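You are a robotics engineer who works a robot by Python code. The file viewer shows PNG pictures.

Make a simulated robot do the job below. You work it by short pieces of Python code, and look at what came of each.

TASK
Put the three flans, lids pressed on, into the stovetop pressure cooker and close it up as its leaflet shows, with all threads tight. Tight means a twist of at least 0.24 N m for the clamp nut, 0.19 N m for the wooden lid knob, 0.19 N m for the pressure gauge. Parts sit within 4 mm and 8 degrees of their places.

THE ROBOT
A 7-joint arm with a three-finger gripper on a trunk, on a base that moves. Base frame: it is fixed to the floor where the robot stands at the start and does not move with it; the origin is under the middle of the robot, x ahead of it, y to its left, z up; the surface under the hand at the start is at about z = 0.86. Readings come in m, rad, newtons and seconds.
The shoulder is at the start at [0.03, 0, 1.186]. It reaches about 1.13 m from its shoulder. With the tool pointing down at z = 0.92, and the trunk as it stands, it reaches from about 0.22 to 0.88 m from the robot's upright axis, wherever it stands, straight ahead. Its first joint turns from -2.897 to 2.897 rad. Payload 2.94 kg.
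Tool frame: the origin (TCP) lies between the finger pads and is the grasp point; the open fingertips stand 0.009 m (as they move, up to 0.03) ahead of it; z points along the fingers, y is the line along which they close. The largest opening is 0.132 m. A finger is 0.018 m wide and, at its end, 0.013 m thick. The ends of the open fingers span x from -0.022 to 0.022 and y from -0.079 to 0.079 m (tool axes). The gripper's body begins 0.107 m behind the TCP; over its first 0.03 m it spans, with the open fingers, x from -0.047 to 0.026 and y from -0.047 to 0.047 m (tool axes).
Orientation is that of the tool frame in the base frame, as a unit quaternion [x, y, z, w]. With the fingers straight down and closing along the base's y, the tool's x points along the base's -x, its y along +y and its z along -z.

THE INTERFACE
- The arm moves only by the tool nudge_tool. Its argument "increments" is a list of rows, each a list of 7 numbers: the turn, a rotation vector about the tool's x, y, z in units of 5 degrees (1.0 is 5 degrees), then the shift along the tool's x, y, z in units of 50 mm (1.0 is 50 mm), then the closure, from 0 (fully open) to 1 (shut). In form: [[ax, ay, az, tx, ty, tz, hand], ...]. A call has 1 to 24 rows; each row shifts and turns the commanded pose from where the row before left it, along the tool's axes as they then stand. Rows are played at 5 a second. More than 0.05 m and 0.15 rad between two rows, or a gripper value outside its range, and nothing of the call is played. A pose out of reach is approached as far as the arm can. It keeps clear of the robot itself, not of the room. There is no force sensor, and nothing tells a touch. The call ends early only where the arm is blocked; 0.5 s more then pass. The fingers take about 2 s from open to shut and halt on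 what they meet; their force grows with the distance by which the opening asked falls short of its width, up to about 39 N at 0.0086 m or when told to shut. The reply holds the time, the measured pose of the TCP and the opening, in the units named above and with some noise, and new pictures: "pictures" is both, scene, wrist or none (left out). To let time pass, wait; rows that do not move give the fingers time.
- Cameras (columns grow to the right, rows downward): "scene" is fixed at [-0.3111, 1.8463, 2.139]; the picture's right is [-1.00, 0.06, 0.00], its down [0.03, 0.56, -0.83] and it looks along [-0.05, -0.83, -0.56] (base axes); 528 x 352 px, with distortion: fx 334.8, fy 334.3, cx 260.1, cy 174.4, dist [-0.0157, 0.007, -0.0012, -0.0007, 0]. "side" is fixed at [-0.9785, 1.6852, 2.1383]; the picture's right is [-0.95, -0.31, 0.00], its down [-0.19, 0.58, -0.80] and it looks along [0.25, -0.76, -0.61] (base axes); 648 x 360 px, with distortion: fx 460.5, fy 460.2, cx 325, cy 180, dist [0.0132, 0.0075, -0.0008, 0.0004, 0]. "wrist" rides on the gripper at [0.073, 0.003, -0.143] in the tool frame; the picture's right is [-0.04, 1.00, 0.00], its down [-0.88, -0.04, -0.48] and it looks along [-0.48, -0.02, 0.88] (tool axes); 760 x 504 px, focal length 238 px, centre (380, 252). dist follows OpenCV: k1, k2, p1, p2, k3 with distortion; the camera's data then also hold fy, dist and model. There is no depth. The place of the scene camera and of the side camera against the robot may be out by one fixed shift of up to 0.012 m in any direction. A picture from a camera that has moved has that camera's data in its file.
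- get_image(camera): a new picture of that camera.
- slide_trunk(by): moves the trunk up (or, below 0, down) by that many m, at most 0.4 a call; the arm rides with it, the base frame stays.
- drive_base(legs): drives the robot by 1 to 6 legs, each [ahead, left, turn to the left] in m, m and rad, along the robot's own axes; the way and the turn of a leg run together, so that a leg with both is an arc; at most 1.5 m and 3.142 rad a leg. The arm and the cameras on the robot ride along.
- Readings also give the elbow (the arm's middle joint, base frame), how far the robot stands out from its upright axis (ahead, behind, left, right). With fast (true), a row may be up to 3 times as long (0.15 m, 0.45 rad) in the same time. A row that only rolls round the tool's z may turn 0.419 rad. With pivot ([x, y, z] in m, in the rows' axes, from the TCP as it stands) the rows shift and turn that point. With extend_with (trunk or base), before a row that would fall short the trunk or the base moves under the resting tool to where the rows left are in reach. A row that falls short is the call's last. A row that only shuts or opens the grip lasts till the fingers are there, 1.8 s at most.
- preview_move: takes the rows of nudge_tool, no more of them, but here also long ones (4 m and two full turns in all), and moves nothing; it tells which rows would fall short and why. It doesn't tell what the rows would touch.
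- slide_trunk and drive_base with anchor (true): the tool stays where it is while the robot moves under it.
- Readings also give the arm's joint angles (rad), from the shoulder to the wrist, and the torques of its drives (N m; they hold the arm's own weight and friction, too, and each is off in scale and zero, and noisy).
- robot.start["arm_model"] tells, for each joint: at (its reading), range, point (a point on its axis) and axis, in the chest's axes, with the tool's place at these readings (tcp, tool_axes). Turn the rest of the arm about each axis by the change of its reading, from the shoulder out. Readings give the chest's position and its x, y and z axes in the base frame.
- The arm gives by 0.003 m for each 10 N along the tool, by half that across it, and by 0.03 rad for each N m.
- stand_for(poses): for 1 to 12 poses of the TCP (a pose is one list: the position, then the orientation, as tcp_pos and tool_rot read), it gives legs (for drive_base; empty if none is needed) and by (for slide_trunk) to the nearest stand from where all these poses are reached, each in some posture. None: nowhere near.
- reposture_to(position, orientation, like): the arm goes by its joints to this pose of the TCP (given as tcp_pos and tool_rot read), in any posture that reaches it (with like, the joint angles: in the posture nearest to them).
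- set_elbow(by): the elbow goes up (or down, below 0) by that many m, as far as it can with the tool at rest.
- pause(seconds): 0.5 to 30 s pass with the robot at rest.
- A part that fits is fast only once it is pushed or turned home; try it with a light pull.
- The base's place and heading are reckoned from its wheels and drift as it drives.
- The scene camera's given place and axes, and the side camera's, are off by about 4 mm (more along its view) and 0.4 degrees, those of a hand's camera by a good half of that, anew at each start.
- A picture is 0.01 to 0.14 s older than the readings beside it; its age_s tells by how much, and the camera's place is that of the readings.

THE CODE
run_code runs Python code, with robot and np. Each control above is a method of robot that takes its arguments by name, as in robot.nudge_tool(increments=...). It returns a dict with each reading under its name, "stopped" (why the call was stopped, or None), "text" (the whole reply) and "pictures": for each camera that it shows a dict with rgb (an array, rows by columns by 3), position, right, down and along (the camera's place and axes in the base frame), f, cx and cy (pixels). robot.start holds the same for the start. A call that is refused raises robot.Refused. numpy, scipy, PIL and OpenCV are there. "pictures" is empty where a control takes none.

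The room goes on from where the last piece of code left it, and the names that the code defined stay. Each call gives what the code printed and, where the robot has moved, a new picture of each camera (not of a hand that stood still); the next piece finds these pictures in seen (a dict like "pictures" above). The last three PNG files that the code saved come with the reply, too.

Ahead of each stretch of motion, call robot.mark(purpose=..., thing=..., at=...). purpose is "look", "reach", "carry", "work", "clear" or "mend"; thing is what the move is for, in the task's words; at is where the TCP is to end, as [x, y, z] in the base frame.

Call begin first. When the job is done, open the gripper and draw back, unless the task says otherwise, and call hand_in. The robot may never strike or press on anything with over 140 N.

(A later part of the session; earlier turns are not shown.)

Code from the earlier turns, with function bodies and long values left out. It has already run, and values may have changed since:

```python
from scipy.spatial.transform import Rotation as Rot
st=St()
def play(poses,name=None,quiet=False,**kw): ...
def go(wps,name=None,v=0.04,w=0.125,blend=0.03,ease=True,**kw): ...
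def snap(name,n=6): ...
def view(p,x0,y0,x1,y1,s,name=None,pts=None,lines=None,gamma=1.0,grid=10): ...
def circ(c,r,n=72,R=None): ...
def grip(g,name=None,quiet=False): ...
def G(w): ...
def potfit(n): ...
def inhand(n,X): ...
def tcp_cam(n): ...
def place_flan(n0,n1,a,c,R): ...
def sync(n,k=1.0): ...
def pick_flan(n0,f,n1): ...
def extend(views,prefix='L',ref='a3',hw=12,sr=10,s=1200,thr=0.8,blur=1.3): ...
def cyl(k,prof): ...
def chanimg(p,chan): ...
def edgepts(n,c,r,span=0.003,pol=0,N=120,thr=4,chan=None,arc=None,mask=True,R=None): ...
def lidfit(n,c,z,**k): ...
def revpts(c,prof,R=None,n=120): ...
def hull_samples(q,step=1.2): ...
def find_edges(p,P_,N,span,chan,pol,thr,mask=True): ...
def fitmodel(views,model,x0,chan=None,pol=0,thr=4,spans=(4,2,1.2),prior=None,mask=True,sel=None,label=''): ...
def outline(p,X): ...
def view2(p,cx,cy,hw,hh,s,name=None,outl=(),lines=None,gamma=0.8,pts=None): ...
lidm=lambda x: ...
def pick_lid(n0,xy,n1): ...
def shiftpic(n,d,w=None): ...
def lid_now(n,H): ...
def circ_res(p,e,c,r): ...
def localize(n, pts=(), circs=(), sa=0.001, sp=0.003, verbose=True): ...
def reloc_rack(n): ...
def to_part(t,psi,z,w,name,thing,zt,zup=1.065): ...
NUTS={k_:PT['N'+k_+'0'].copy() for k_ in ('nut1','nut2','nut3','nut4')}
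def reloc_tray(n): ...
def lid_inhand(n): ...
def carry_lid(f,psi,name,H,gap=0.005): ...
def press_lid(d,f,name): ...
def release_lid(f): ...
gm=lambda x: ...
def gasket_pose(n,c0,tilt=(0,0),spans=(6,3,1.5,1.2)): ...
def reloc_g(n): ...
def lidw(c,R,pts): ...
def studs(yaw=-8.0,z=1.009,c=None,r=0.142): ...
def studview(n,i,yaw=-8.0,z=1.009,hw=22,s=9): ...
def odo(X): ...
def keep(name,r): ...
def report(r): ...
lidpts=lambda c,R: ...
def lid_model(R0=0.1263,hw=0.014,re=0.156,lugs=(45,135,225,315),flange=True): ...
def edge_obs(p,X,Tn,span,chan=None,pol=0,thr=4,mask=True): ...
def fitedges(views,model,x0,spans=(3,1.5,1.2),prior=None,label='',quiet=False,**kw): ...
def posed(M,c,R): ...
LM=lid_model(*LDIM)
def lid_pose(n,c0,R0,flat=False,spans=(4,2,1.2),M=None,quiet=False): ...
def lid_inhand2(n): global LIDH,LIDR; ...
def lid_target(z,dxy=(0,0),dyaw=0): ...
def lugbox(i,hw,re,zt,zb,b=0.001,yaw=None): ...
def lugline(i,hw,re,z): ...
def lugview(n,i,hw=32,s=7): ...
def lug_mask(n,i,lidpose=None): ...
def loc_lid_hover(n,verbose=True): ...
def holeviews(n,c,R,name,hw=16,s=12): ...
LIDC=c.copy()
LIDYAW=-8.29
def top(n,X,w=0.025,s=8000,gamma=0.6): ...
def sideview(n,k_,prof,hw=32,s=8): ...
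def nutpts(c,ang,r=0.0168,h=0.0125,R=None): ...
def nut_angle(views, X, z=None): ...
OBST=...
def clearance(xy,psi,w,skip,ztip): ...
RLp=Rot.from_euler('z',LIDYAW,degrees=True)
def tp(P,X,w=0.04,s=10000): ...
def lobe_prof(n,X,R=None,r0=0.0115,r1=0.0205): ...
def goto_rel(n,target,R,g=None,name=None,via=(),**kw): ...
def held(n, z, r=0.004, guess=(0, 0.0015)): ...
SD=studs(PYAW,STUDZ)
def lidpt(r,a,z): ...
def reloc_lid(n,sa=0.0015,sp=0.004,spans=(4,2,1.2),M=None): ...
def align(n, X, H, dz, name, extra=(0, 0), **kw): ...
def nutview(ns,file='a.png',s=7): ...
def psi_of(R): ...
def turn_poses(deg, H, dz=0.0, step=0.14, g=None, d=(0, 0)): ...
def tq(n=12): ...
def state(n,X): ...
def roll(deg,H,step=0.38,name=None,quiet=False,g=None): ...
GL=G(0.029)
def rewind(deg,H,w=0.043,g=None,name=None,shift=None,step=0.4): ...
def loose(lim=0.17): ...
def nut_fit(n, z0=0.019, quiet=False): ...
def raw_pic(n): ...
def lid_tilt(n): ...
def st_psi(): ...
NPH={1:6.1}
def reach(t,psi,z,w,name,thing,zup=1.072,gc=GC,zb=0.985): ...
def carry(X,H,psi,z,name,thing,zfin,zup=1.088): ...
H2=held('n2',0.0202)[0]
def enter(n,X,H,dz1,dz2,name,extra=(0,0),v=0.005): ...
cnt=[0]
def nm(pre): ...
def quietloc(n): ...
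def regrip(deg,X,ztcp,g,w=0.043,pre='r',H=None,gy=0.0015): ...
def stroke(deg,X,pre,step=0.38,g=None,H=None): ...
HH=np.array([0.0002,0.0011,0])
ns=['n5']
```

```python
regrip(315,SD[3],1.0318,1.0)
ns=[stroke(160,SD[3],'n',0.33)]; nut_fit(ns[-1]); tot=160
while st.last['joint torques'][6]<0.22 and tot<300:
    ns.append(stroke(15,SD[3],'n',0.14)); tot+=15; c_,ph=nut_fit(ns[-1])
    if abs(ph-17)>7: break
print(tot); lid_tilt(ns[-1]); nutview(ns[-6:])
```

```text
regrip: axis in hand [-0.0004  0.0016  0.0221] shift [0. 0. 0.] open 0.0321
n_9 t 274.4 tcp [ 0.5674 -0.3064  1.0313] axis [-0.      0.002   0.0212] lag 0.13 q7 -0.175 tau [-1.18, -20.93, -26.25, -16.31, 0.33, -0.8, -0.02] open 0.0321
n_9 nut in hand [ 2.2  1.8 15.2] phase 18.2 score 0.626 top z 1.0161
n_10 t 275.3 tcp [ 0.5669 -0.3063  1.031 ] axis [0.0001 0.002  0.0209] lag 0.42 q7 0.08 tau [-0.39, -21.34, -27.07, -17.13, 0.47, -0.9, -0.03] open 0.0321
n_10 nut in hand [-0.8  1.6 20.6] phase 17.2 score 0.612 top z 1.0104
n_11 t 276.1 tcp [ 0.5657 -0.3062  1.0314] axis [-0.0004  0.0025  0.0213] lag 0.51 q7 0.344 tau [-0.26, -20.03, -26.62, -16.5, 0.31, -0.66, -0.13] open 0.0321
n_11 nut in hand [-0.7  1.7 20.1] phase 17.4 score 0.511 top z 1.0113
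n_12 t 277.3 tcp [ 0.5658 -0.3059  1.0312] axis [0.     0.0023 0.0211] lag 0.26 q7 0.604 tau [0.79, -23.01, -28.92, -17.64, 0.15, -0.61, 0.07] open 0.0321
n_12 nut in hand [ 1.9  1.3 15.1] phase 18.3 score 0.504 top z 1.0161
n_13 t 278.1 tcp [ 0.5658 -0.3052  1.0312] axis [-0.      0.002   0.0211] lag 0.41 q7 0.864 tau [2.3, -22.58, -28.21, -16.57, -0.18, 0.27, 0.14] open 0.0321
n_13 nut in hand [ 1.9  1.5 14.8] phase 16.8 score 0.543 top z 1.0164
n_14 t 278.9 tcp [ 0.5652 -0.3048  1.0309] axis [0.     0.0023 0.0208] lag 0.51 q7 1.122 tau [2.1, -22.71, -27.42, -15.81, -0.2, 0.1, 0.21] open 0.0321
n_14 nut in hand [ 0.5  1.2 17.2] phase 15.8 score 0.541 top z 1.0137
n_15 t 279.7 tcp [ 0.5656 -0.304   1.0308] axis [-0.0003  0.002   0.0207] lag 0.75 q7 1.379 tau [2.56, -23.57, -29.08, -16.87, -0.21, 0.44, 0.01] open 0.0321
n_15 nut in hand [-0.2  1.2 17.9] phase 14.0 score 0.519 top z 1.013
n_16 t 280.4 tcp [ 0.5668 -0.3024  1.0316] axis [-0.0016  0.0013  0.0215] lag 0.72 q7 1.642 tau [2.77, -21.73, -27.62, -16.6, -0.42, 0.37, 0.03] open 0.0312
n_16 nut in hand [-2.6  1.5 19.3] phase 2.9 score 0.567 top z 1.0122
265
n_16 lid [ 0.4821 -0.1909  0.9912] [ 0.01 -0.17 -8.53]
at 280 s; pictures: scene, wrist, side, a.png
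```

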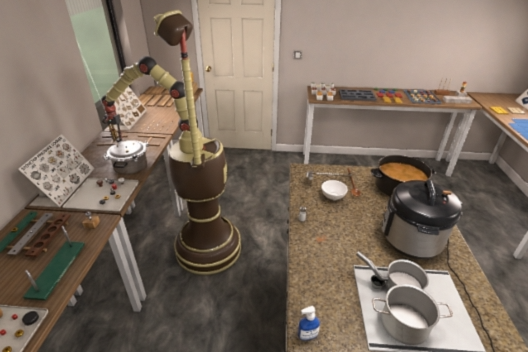

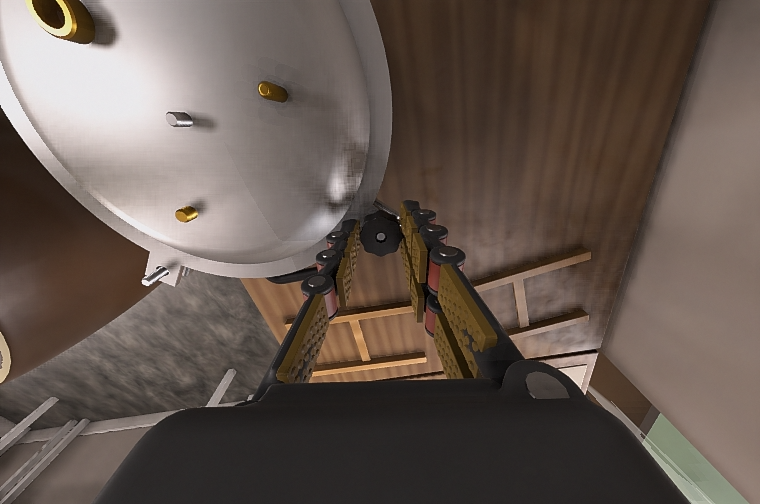

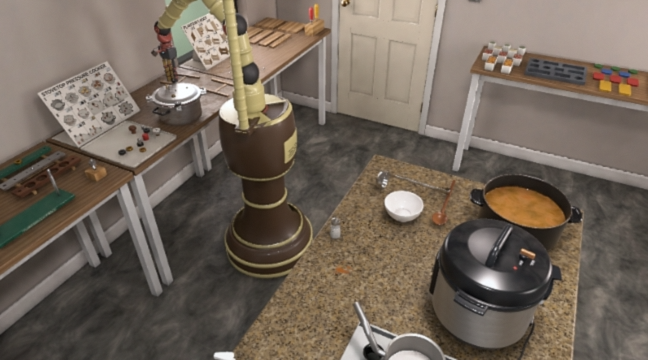

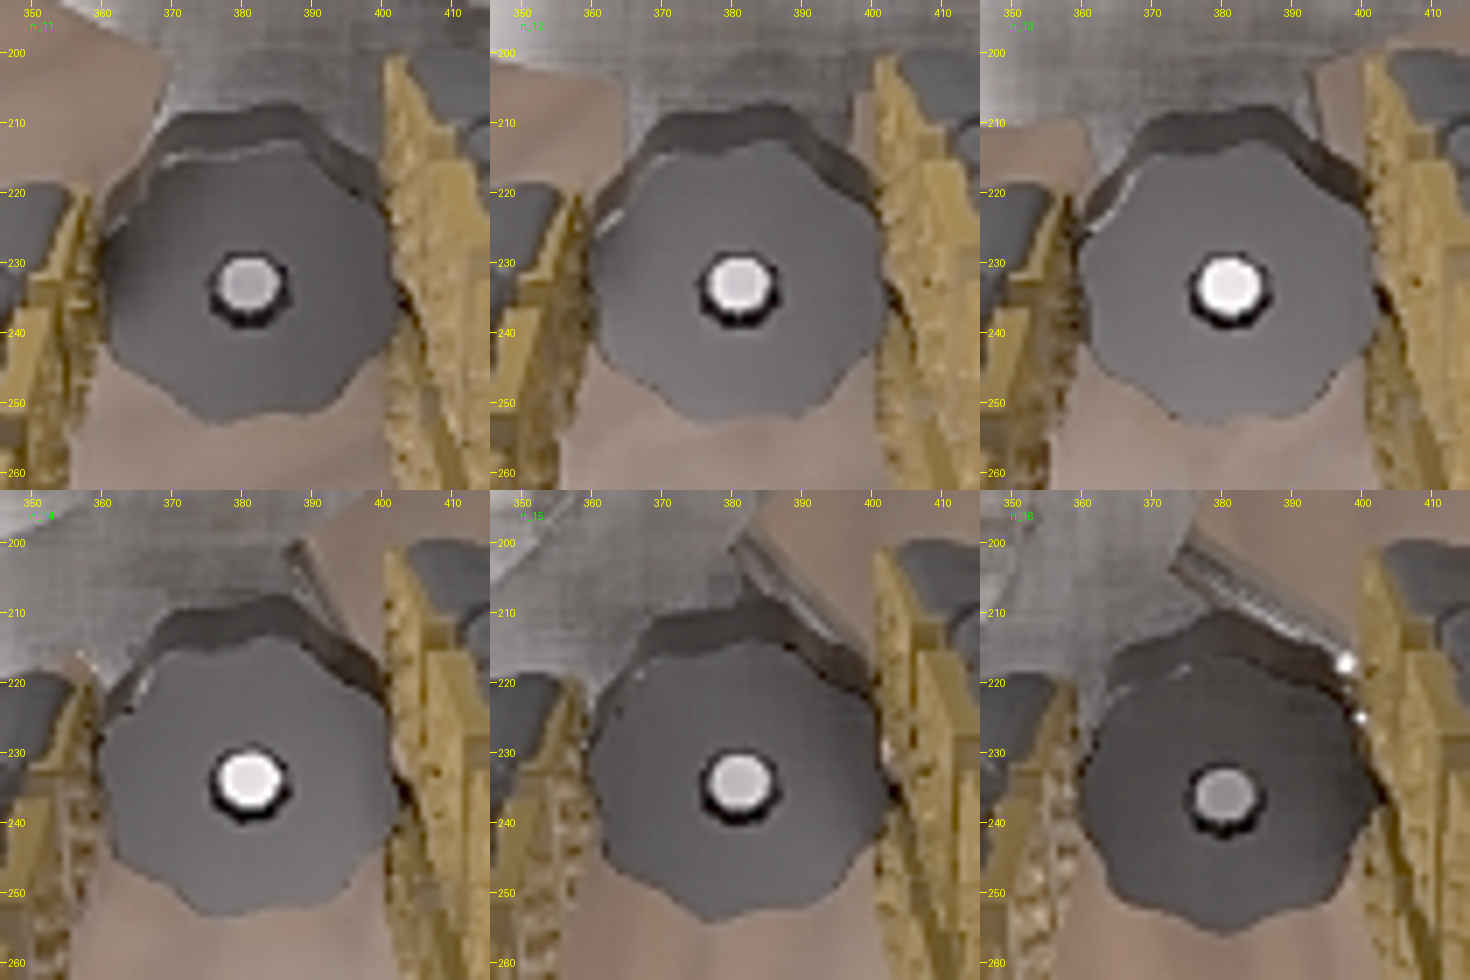

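```python
def tau_avg(n=4):
    L=[]
    for i in range(n):
        r=robot.pause(seconds=0.5); L.append(r['joint torques']); st.last=r
    L=np.array(L); print('tau7',L[:,6],'mean',L.mean(0).round(2)); return L[:,6].mean()+0.15
print(tau_avg(4))
snap('n_17'); view('n_17',320,180,460,330,7,'a.png',gamma=0.6)
view('n_13',320,180,460,330,7,'b.png',gamma=0.6)
```

```text
tau7 [-0.01  0.05 -0.02  0.04] mean [  1.98 -22.14 -27.99 -16.77  -0.6    0.28   0.02]
0.16499999999999998
at 282 s; pictures: scene, wrist, side, a.png, b.png
```

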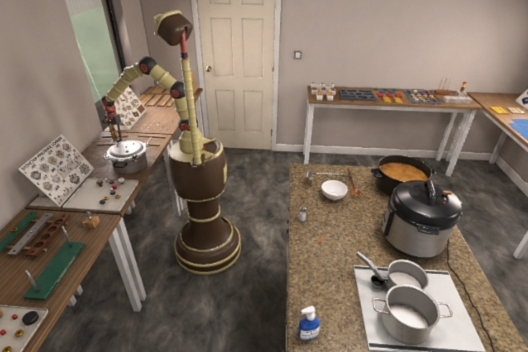

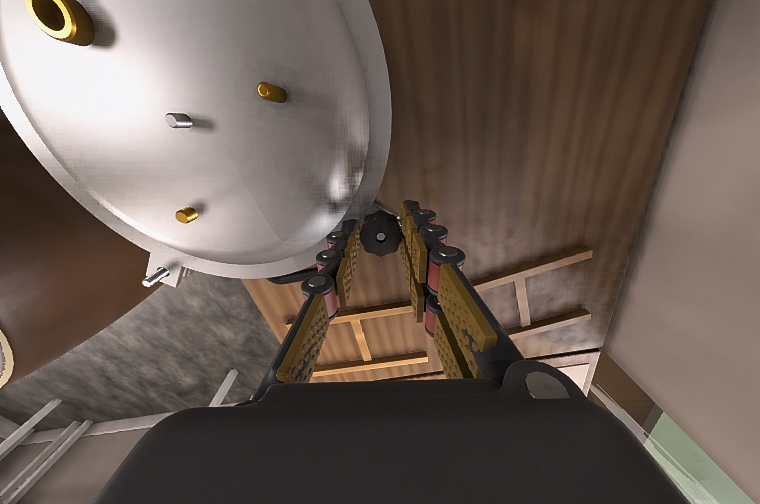

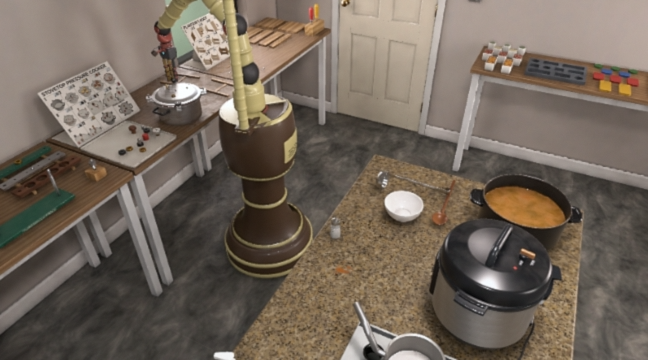

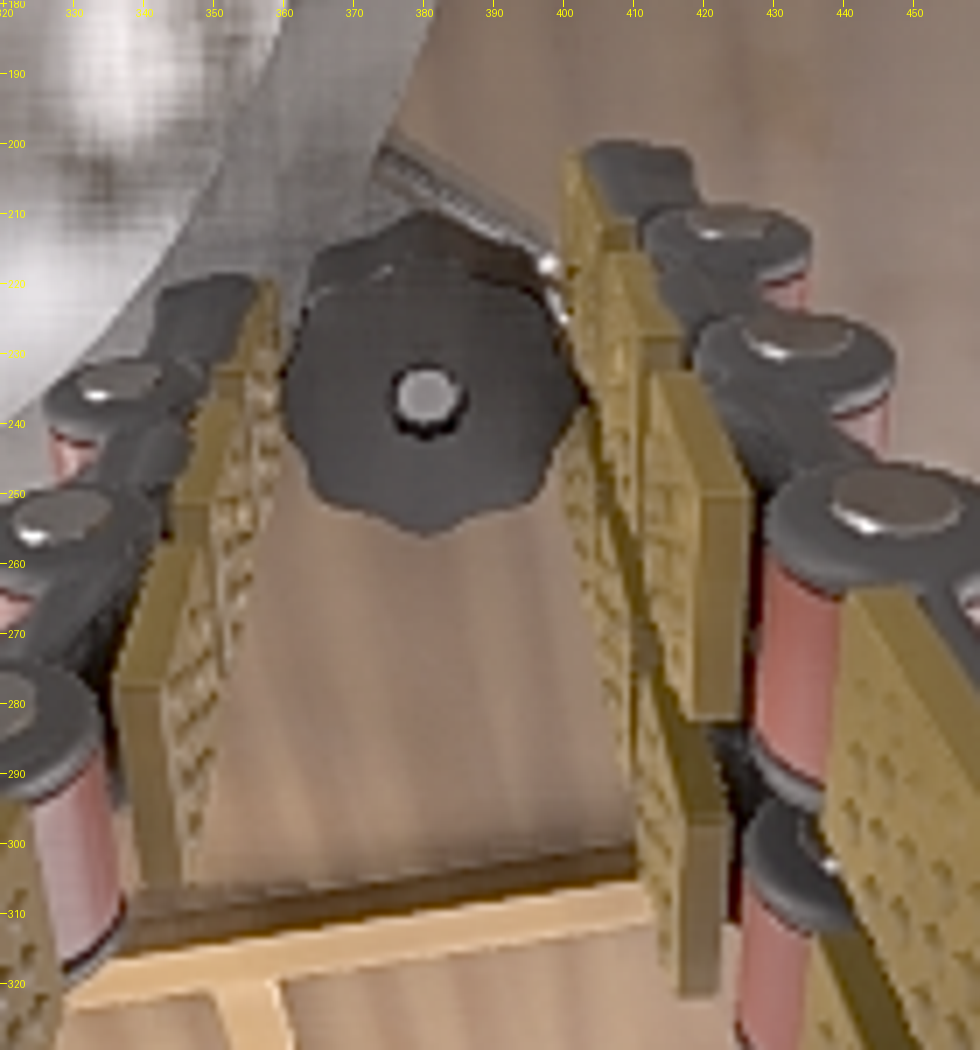

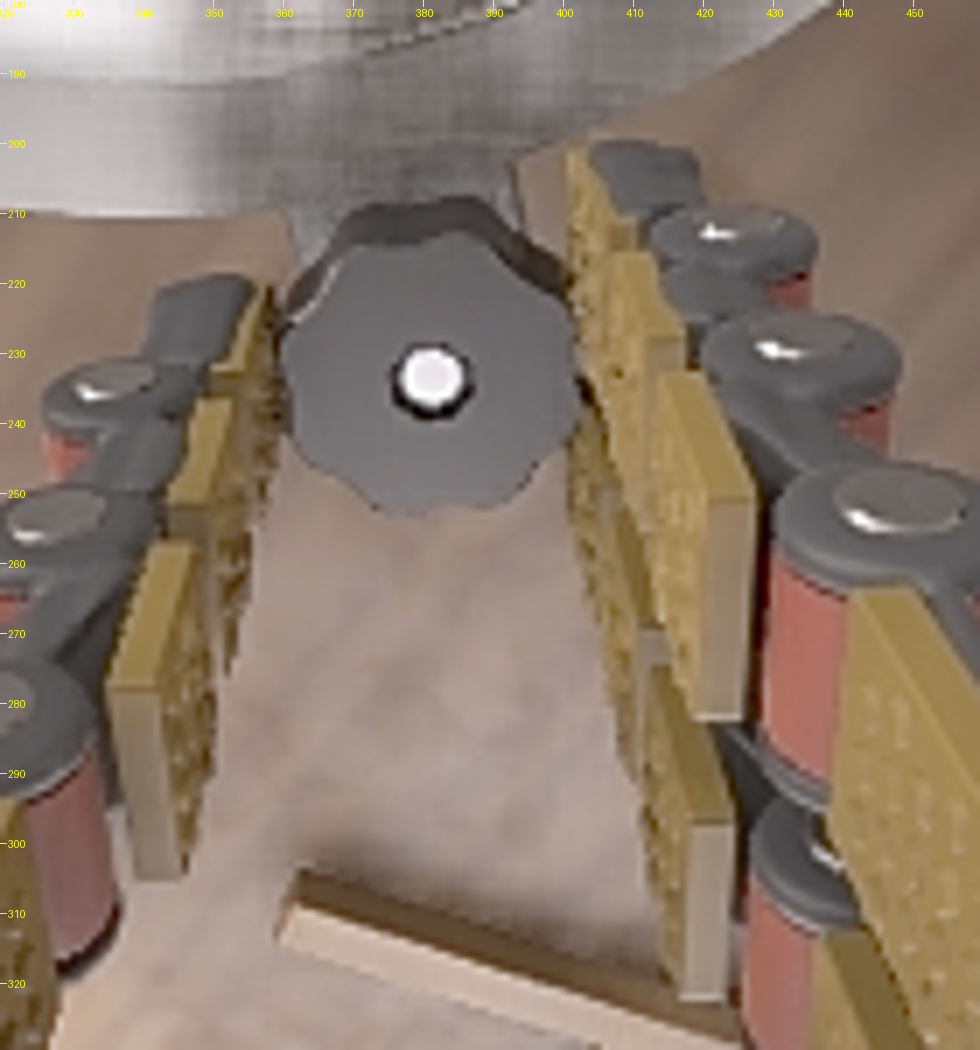

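```python
ns=[]
for k in range(4):
    ns.append(stroke(4,SD[3],'n',0.14)); tot+=4; c_,ph=nut_fit(ns[-1]); ph=(ph+20)%45-20
    print('   nut angle',round(tot+ph-17.5,1),'twist',round(st.last['joint torques'][6]+0.15,2))
    if st.last['joint torques'][6]+0.15>0.5 or ph<-6: break
lid_tilt(ns[-1]); nutview(['n_17']+ns)
```

```text
n_17 t 282.9 tcp [ 0.5666 -0.3031  1.0309] axis [-0.0009  0.0014  0.0208] lag 0.87 q7 1.705 tau [1.86, -22.11, -27.87, -16.65, -0.18, 0.52, 0.1] open 0.0312
n_17 nut in hand [-0.3  1.2 15.5] phase 1.6 score 0.594 top z 1.0154
   nut angle 253.1 twist 0.25
n_18 t 283.6 tcp [ 0.5667 -0.3028  1.0314] axis [-0.0012  0.0015  0.0213] lag 0.74 q7 1.775 tau [0.96, -22.58, -26.75, -15.51, -0.09, 0.83, 0.23] open 0.0312
n_18 nut in hand [-0.2  1.1 15.4] phase 0.8 score 0.601 top z 1.0161
   nut angle 256.3 twist 0.38
n_19 t 284.1 tcp [ 0.5667 -0.303   1.031 ] axis [-0.0008  0.0015  0.0209] lag 0.81 q7 1.847 tau [0.4, -22.66, -27.71, -16.89, 0.19, -0.12, 0.28] open 0.0312
n_19 nut in hand [-2.7  1.1 19.5] phase 1.2 score 0.637 top z 1.0115
   nut angle 260.7 twist 0.43
n_20 t 284.6 tcp [ 0.5667 -0.3032  1.0314] axis [-0.0006  0.0013  0.0213] lag 0.87 q7 1.913 tau [0.23, -21.19, -26.64, -16.01, 0.34, 0.6, 0.18] open 0.0312
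n_20 nut in hand [-0.8  1.2 16.4] phase 0.3 score 0.647 top z 1.015
   nut angle 263.8 twist 0.33
n_20 lid [ 0.482  -0.1915  0.9908] [-0.14  0.11 -8.74]
at 285 s; pictures: scene, wrist, side, a.png
```

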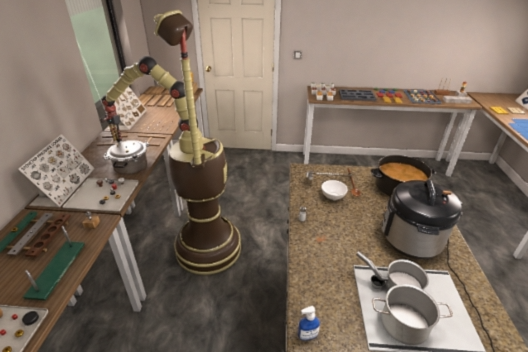

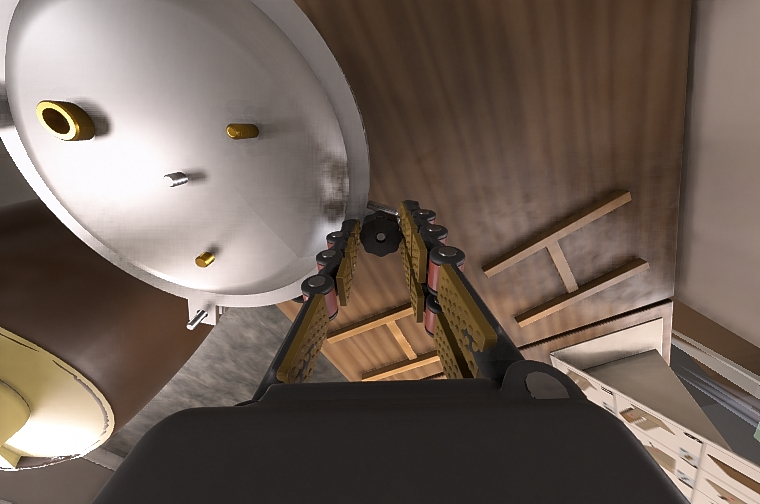

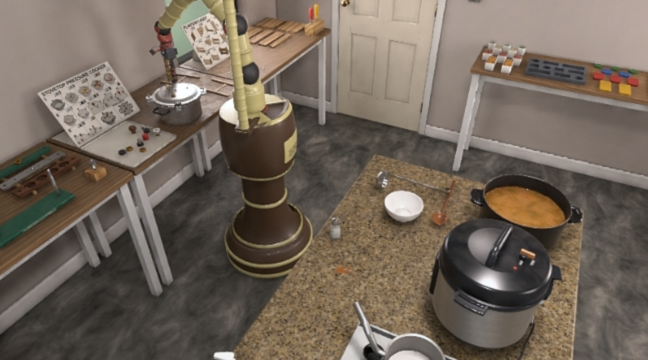

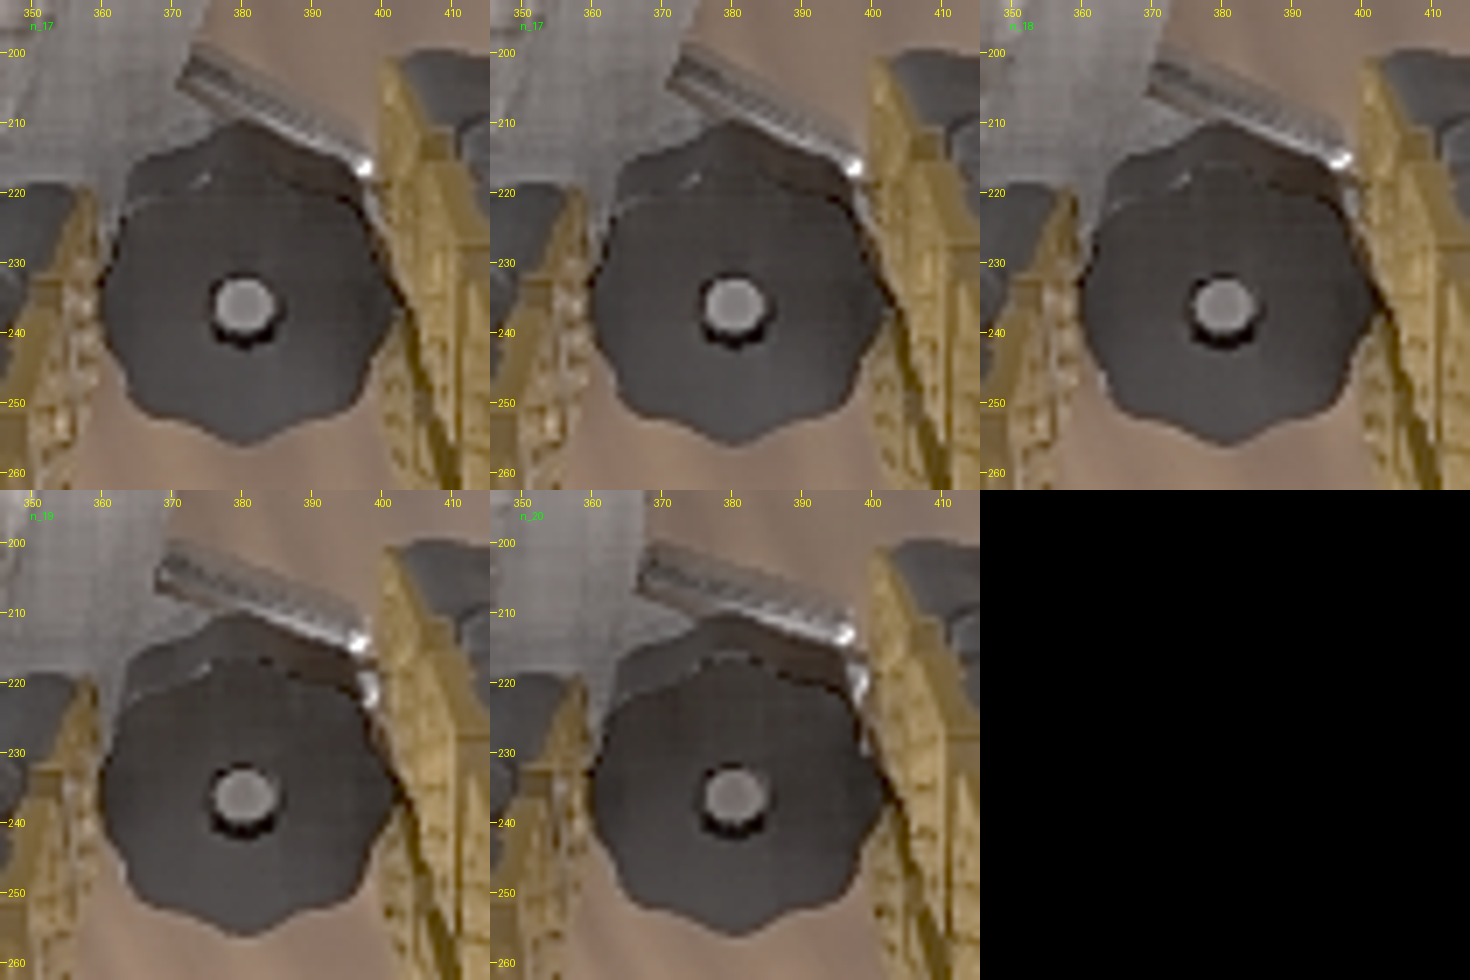

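```python
for k in [1,3,5,7,9,10,11,12,13,14,15,16,17,18,19,20]: lid_tilt('n_%d'%k)
L=[posed(LM,LIDC,RLp)[0]]+[circ(s,0.004) for s in SD]
view('n_20',0,0,400,350,3,'a.png',lines=L,gamma=0.8)
```

```text
n_1 lid [ 0.4825 -0.1909  0.9917] [-0.08  0.13 -8.52]
n_3 lid [ 0.4833 -0.192   0.9925] [-0.05  0.   -8.45]
n_5 lid [ 0.4837 -0.1909  0.9916] [-0.02  0.   -8.4 ]
n_7 lid [ 0.4822 -0.1914  0.9912] [-0.14  0.05 -8.4 ]
n_9 lid [ 0.481  -0.1911  0.9919] [-0.09 -0.03 -8.44]
n_10 lid [ 0.4814 -0.1919  0.9921] [-0.18  0.01 -8.38]
n_11 lid [ 0.4829 -0.1898  0.9923] [-0.19  0.09 -8.44]
n_12 lid [ 0.4841 -0.1917  0.9915] [ 0.18  0.43 -8.06]
n_13 lid [ 0.4822 -0.1914  0.9907] [-0.7  -0.32 -8.04]
n_14 lid [ 0.4819 -0.1905  0.9929] [ 0.36 -0.28 -8.42]
n_15 lid [ 0.4828 -0.1909  0.9923] [ 0.15 -0.16 -8.4 ]
n_16 lid [ 0.4821 -0.1909  0.9912] [ 0.01 -0.17 -8.53]
n_17 lid [ 0.4829 -0.191   0.9922] [-0.05  0.03 -8.61]
n_18 lid [ 0.4826 -0.1913  0.9923] [-0.21 -0.02 -8.56]
n_19 lid [ 0.4825 -0.191   0.9918] [-0.11  0.19 -8.69]
n_20 lid [ 0.482  -0.1915  0.9908] [-0.14  0.11 -8.74]
at 285 s; pictures: a.png
```

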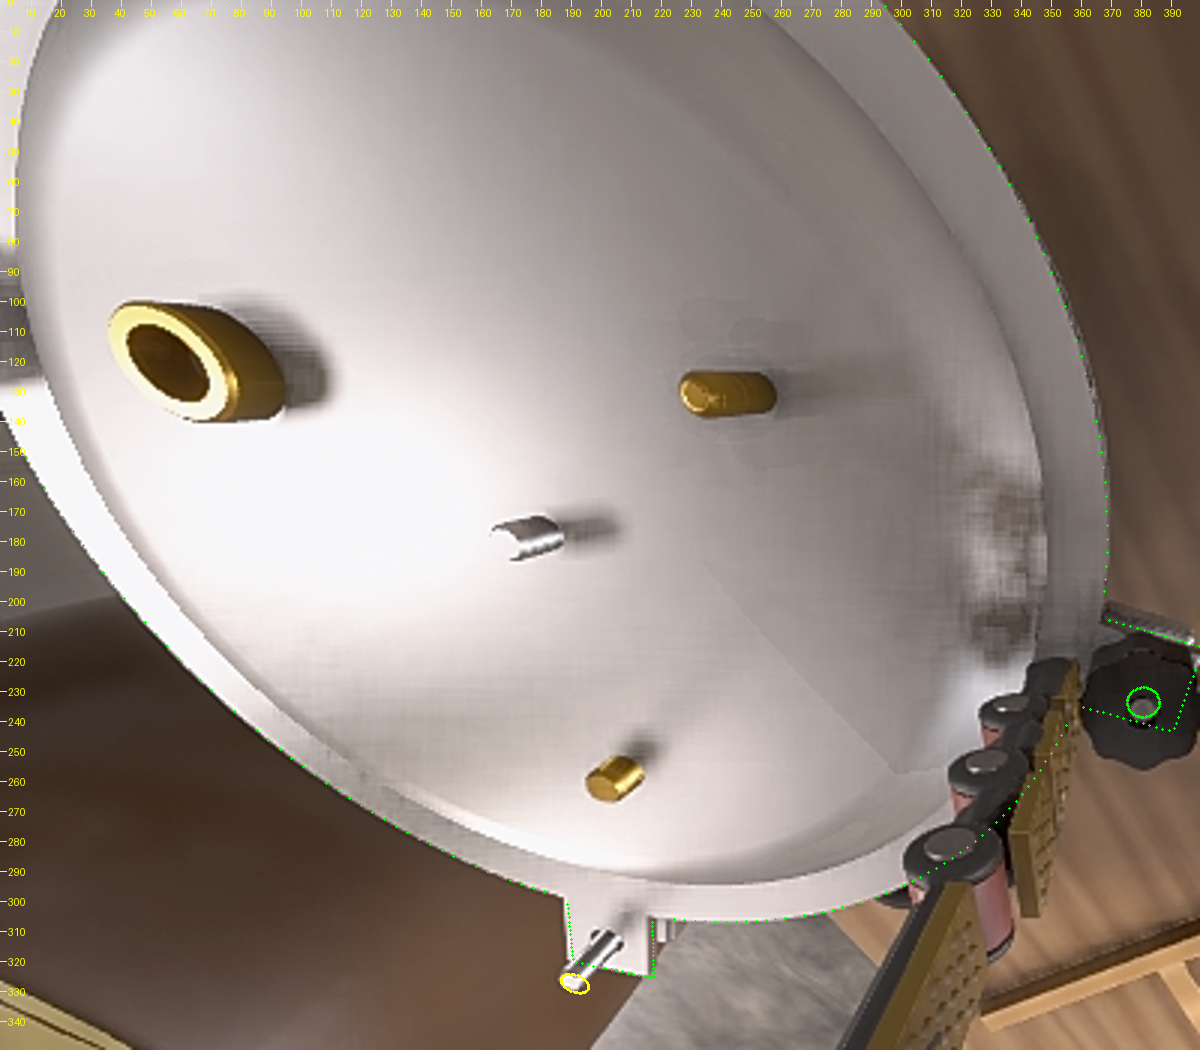

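```python
NPH[3]=(st_psi()-0.8,0.5)   # hand yaw and lobe phase in the hand at release
robot.mark(purpose='clear',thing='clamp nut',at=[float(st.p[0]),float(st.p[1]),1.07])
grip(G(0.045),'n6')
print(st_psi()); lid_tilt('n6'); nut_fit('n6')
reach(NUTS['nut3'],74.8,0.9045,0.045,'o1','clamp nut',zup=1.078)
reloc_tray('o1'); print(tcp_cam('o1')[0],inhand('o1',NUTS['nut3']),st.p)
nutview(['n6','o1'])
```

```text
t 286.3 tcp [ 0.5653 -0.3049  1.0331] err mm [-1.3  0.1  1.3] ang [ 0.21 -0.15 -0.18] open 0.045 stop None
   q [0.25, 0.162, 0.539, 1.609, 0.007, 0.826, 1.932] tau [-0.32, -19.57, -24.4, -14.33, 0.29, -0.31, -0.21]
-125.00000000000001
n6 lid [ 0.482  -0.1915  0.9909] [-0.19  0.28 -8.61]
n6 nut in hand [ 0.   1.8 16.4] phase 45.0 score 0.574 top z 1.0157
t 294.2 tcp [0.5373 0.2388 0.9063] err mm [-1.2  2.7  0.9] ang [-0.34 -0.12  0.15] open 0.045 stop None
   q [-0.682, 0.539, 0.532, 1.312, -0.007, 0.754, -0.62] tau [-0.5, -25.71, -26.11, -13.75, 0.37, -0.25, -0.12]
loc o1 [ 0. -0. -0.] [0.9 0.8 0.4] [(2, 0.0)]
[0.538  0.2389 0.9054] [0.0018 0.0019 0.0218] [0.5386 0.2361 0.9054]
at 294 s; pictures: scene, wrist, side, a.png
```

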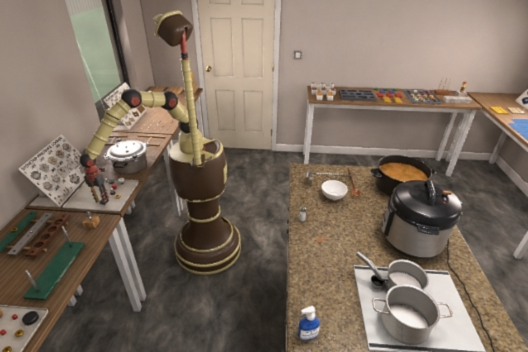

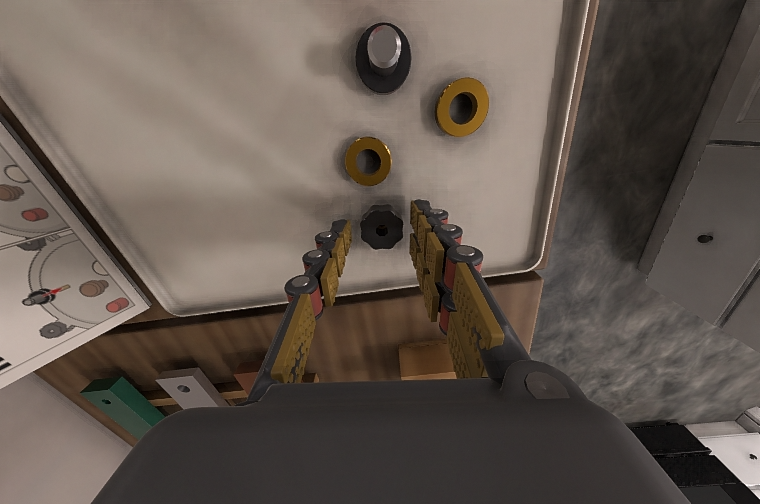

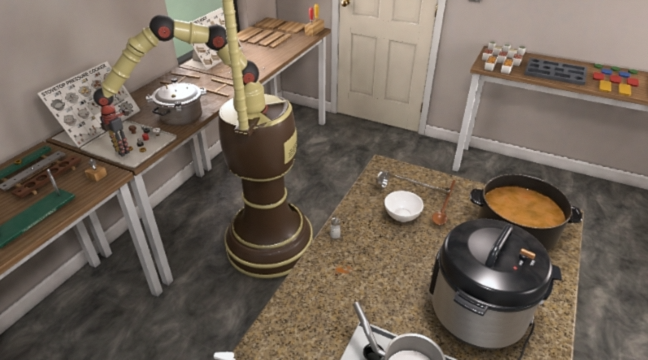

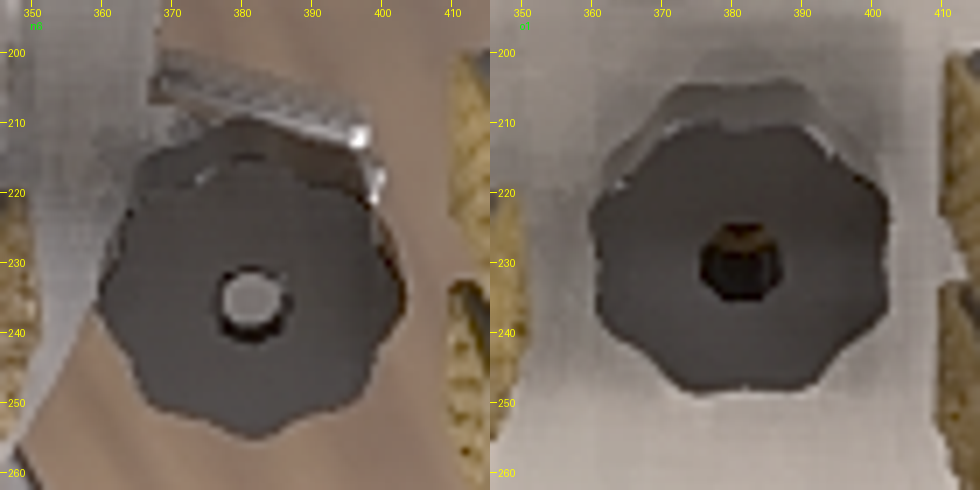

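```python
p=st.p+st.R.apply([0.002,0,0.0005]); g0=st.g
play([(p,st.R,g0),(p,st.R,G(0.04)),(p,st.R,1.0),(p,st.R,1.0)],'o2')
reloc_tray('o2')
H3=held('o2',0.0205)[0]; print(H3,tcp_cam('o2')[0])
NUTS.pop('nut3'); OBST.pop('nut3')
# pot crept by about 0.3 deg
def set_lid(c,yaw):
    global LIDC,RLp,SD,LIDYAW
    d=np.array(c)-LIDC; Q=Rot.from_euler('z',yaw-LIDYAW,degrees=True)
    SD=Q.apply(SD-LIDC)+LIDC+d; LIDC=np.array(c); LIDYAW=yaw; RLp=Rot.from_euler('z',yaw,degrees=True)
set_lid(LIDC+[-0.0003,-0.0002,0],-8.58); CUR=SD[0]
carry(SD[0],H3,176.5,1.0555,'o3','clamp nut',1.036,zup=1.08)
reloc_lid('o3'); print(tcp_cam('o3')[0],'stud in hand',inhand('o3',SD[0]),st.p); lid_tilt('o3')
L=[posed(LM,LIDC,RLp)[0]]+[circ(s,0.004) for s in SD]
view('o3',300,150,760,420,3,'b.png',lines=L,gamma=0.8)
nutview(['o2','o3'])
```

```text
t 296.1 tcp [0.5376 0.2349 0.9055] err mm [-0.4  0.8  0.6] ang [ 0.16 -0.02  0.31] open 0.0319 stop None
   q [-0.675, 0.532, 0.536, 1.319, 0.002, 0.747, -0.634] tau [-0.65, -26.22, -26.4, -13.43, 0.23, -0.2, -0.19]
loc o2 [0. 0. 0.] [-0.5  0.3  0.1] [(2, 0.0)]
[-0.0006  0.0016  0.0205] [0.5371 0.2365 0.904 ]
t 300.0 tcp [ 0.5974 -0.1044  1.0575] err mm [-1.   1.6  1.1] ang [0.   0.11 0.19] open 0.0319 stop None
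   q [-0.115, 0.185, 0.503, 1.553, 0.0, 0.897, -2.969] tau [-0.4, -20.68, -24.82, -15.04, 0.17, -0.36, -0.07]
lidloc o3 [0.02 0.03 0.06] [-0.8  1.2 -0.3] 181 0.19
[ 0.599  -0.1022  1.0572] stud in hand [-0.0029  0.0042  0.0471] [ 0.5983 -0.106   1.0564]
o3 lid [ 0.4825 -0.1924  0.9916] [-0.07 -0.13 -8.78]
at 300 s; pictures: scene, wrist, side, b.png, a.png
```

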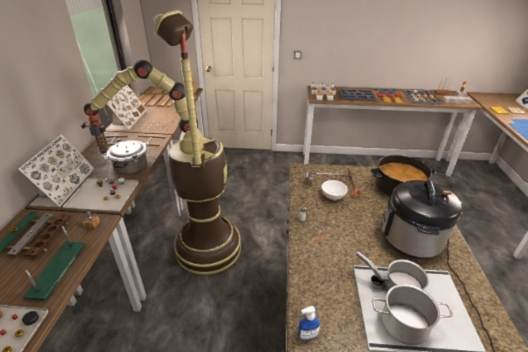

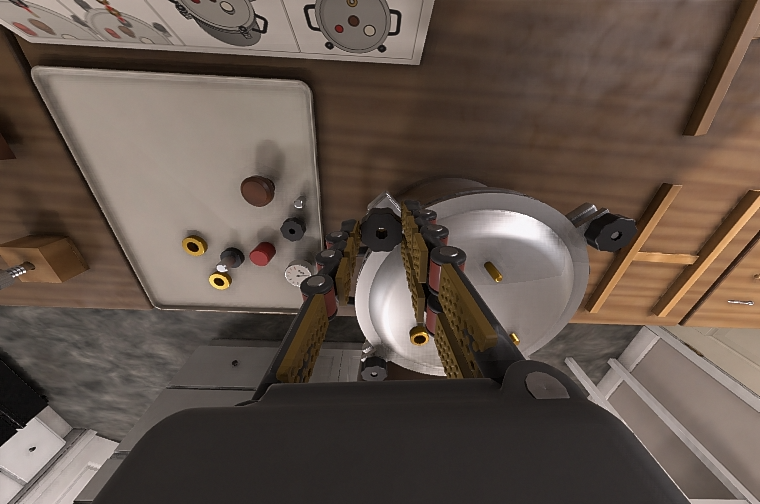

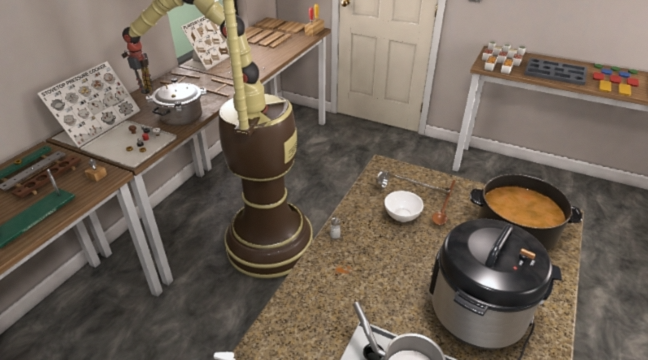

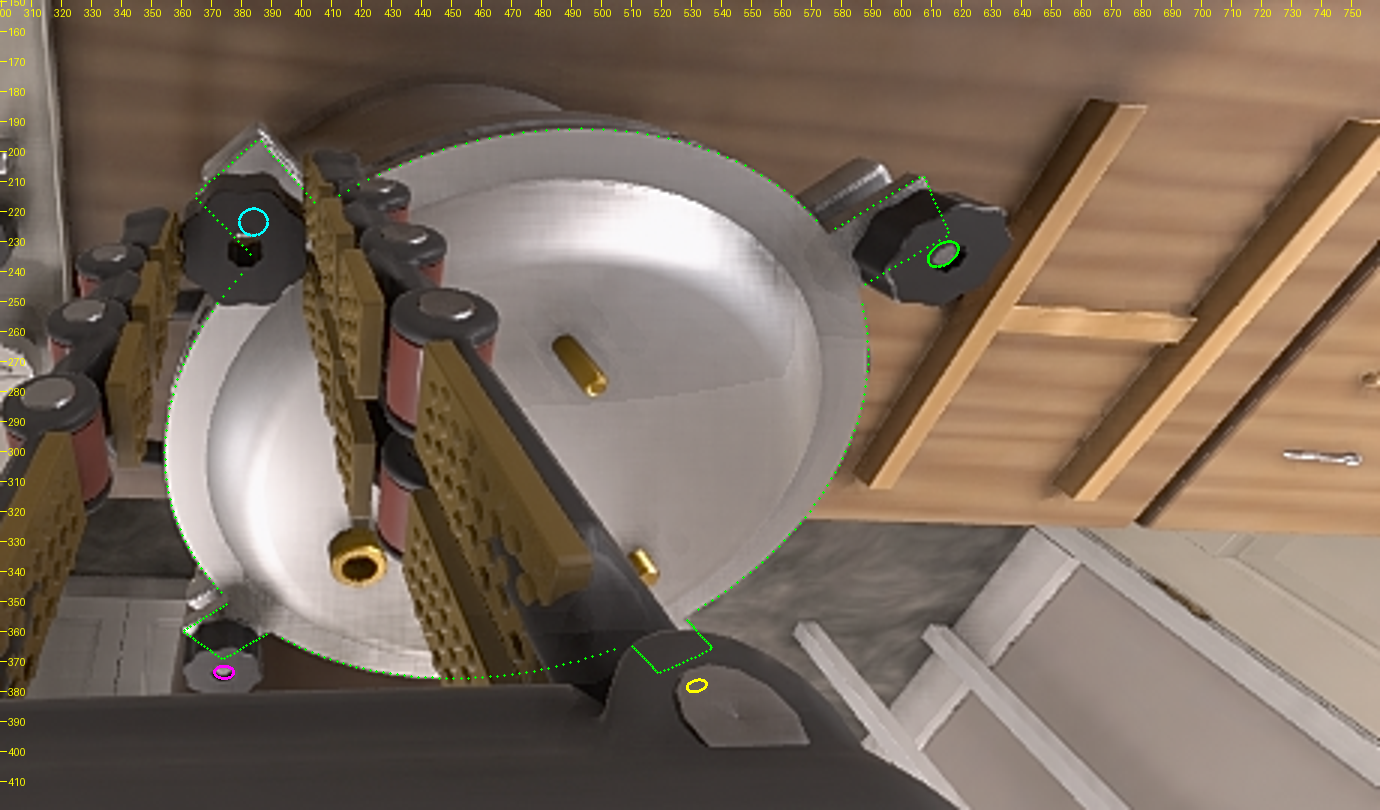

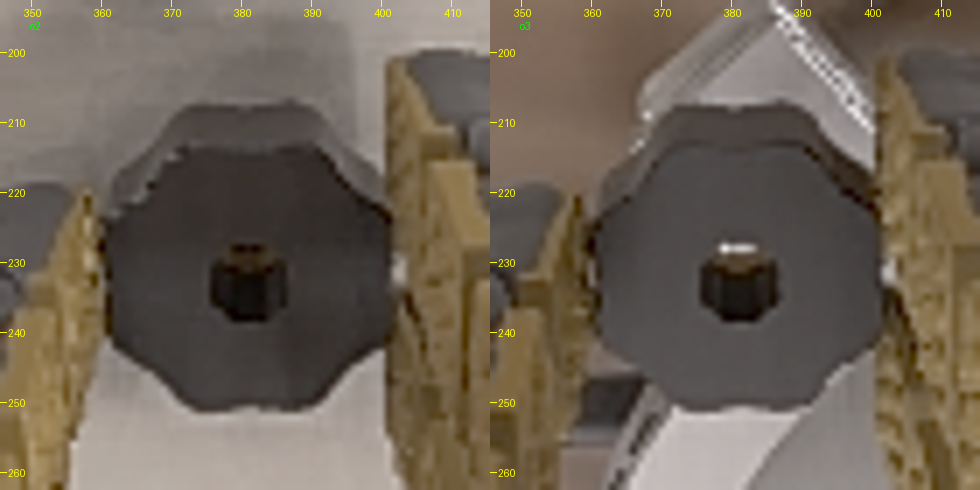

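```python
H3=np.array([0.0002,0.0017,0.0203])
set_lid(LIDC,-8.7); CUR=SD[0]; reloc_lid('o3'); print(inhand('o3',SD[0]))
enter('o3',SD[0],H3+[0,0,0.0196],0.004,0.003,'o4')
reloc_lid('o4'); print(tcp_cam('o4')[0],'stud in hand',inhand('o4',SD[0]),st.p)
nutview(['o3','o4'])
```

```text
lidloc o3 [0.02 0.03 0.04] [-0.7  1.1 -0.3] 179 0.19
[-0.0028  0.0044  0.0471]
move [-3.1 -2.5  0. ]
t 301.0 tcp [ 0.5958 -0.1069  1.0489] err mm [ 0.7  1.6 -0.5] ang [0.   0.11 0.19] open 0.0319 stop None
   q [-0.11, 0.185, 0.511, 1.564, 0.002, 0.878, -2.974] tau [-1.01, -20.27, -25.23, -15.69, 0.22, -0.12, -0.13]
lidloc o4 [0.01 0.02 0.  ] [-0.3  0.4 -1.3] 170 0.17
[ 0.596  -0.1057  1.0494] stud in hand [0.0001 0.0009 0.0393] [ 0.5952 -0.1085  1.0494]
at 301 s; pictures: scene, wrist, side, a.png
```

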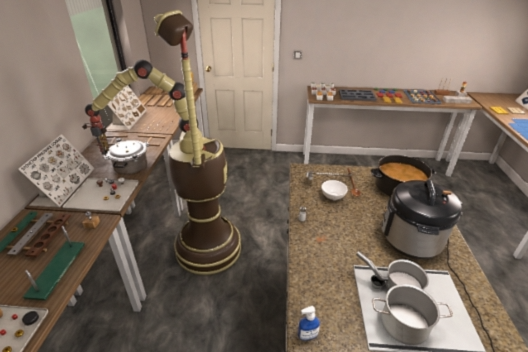

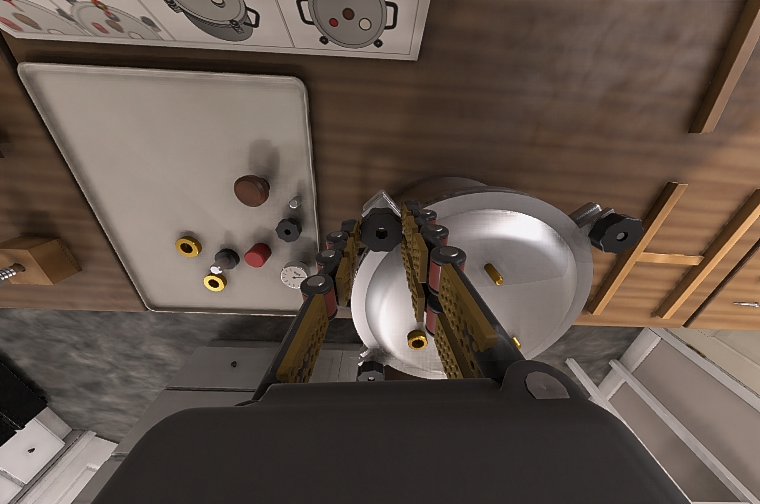

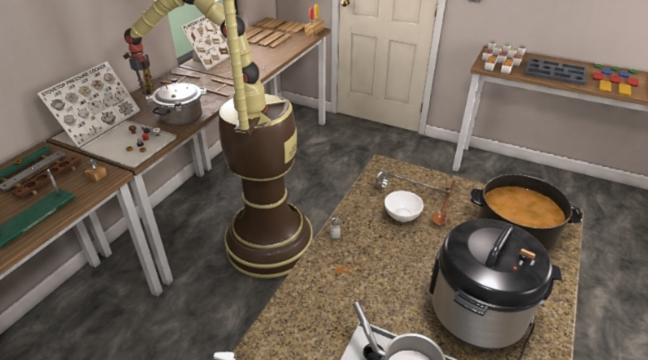

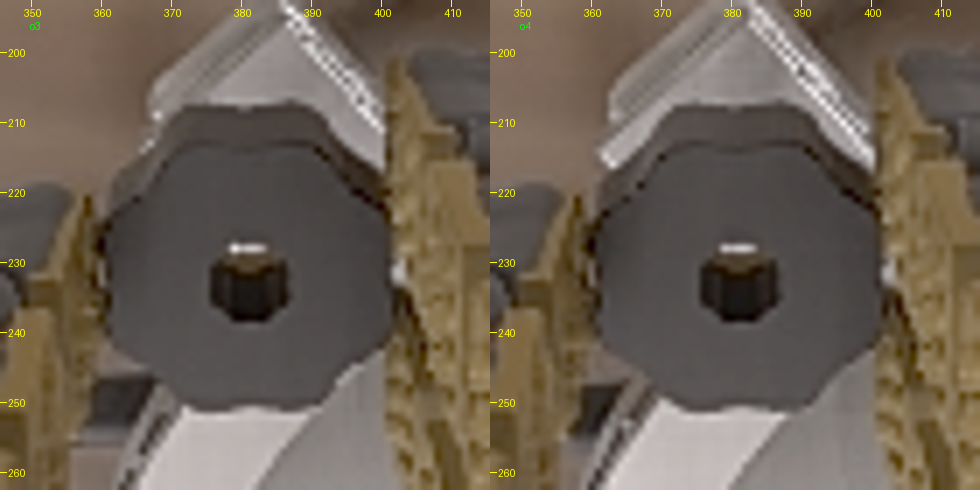

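```python
enter('o4',SD[0],H3+[0,0,0.0196],0.002,0.0132,'o5',v=0.004)
reloc_lid('o5'); print(tcp_cam('o5')[0],'stud in hand',inhand('o5',SD[0]),st.p)
nutview(['o4','o5'])
```

```text
move [-0.1  0.8  0. ]
t 302.1 tcp [ 0.596  -0.1075  1.0372] err mm [0.9 0.2 3. ] ang [-0.23 -0.11  0.31] open 0.0319 stop None
   q [-0.113, 0.195, 0.524, 1.564, -0.003, 0.853, -2.967] tau [-1.02, -16.67, -20.5, -11.5, 0.64, -0.01, -0.2]
lidloc o5 [-0.01 -0.02  0.01] [-1.   0.3  0.3] 162 0.11
[ 0.5967 -0.1054  1.0379] stud in hand [-0.0006  0.0012  0.0278] [ 0.5951 -0.1077  1.0342]
at 302 s; pictures: scene, wrist, side, a.png
```

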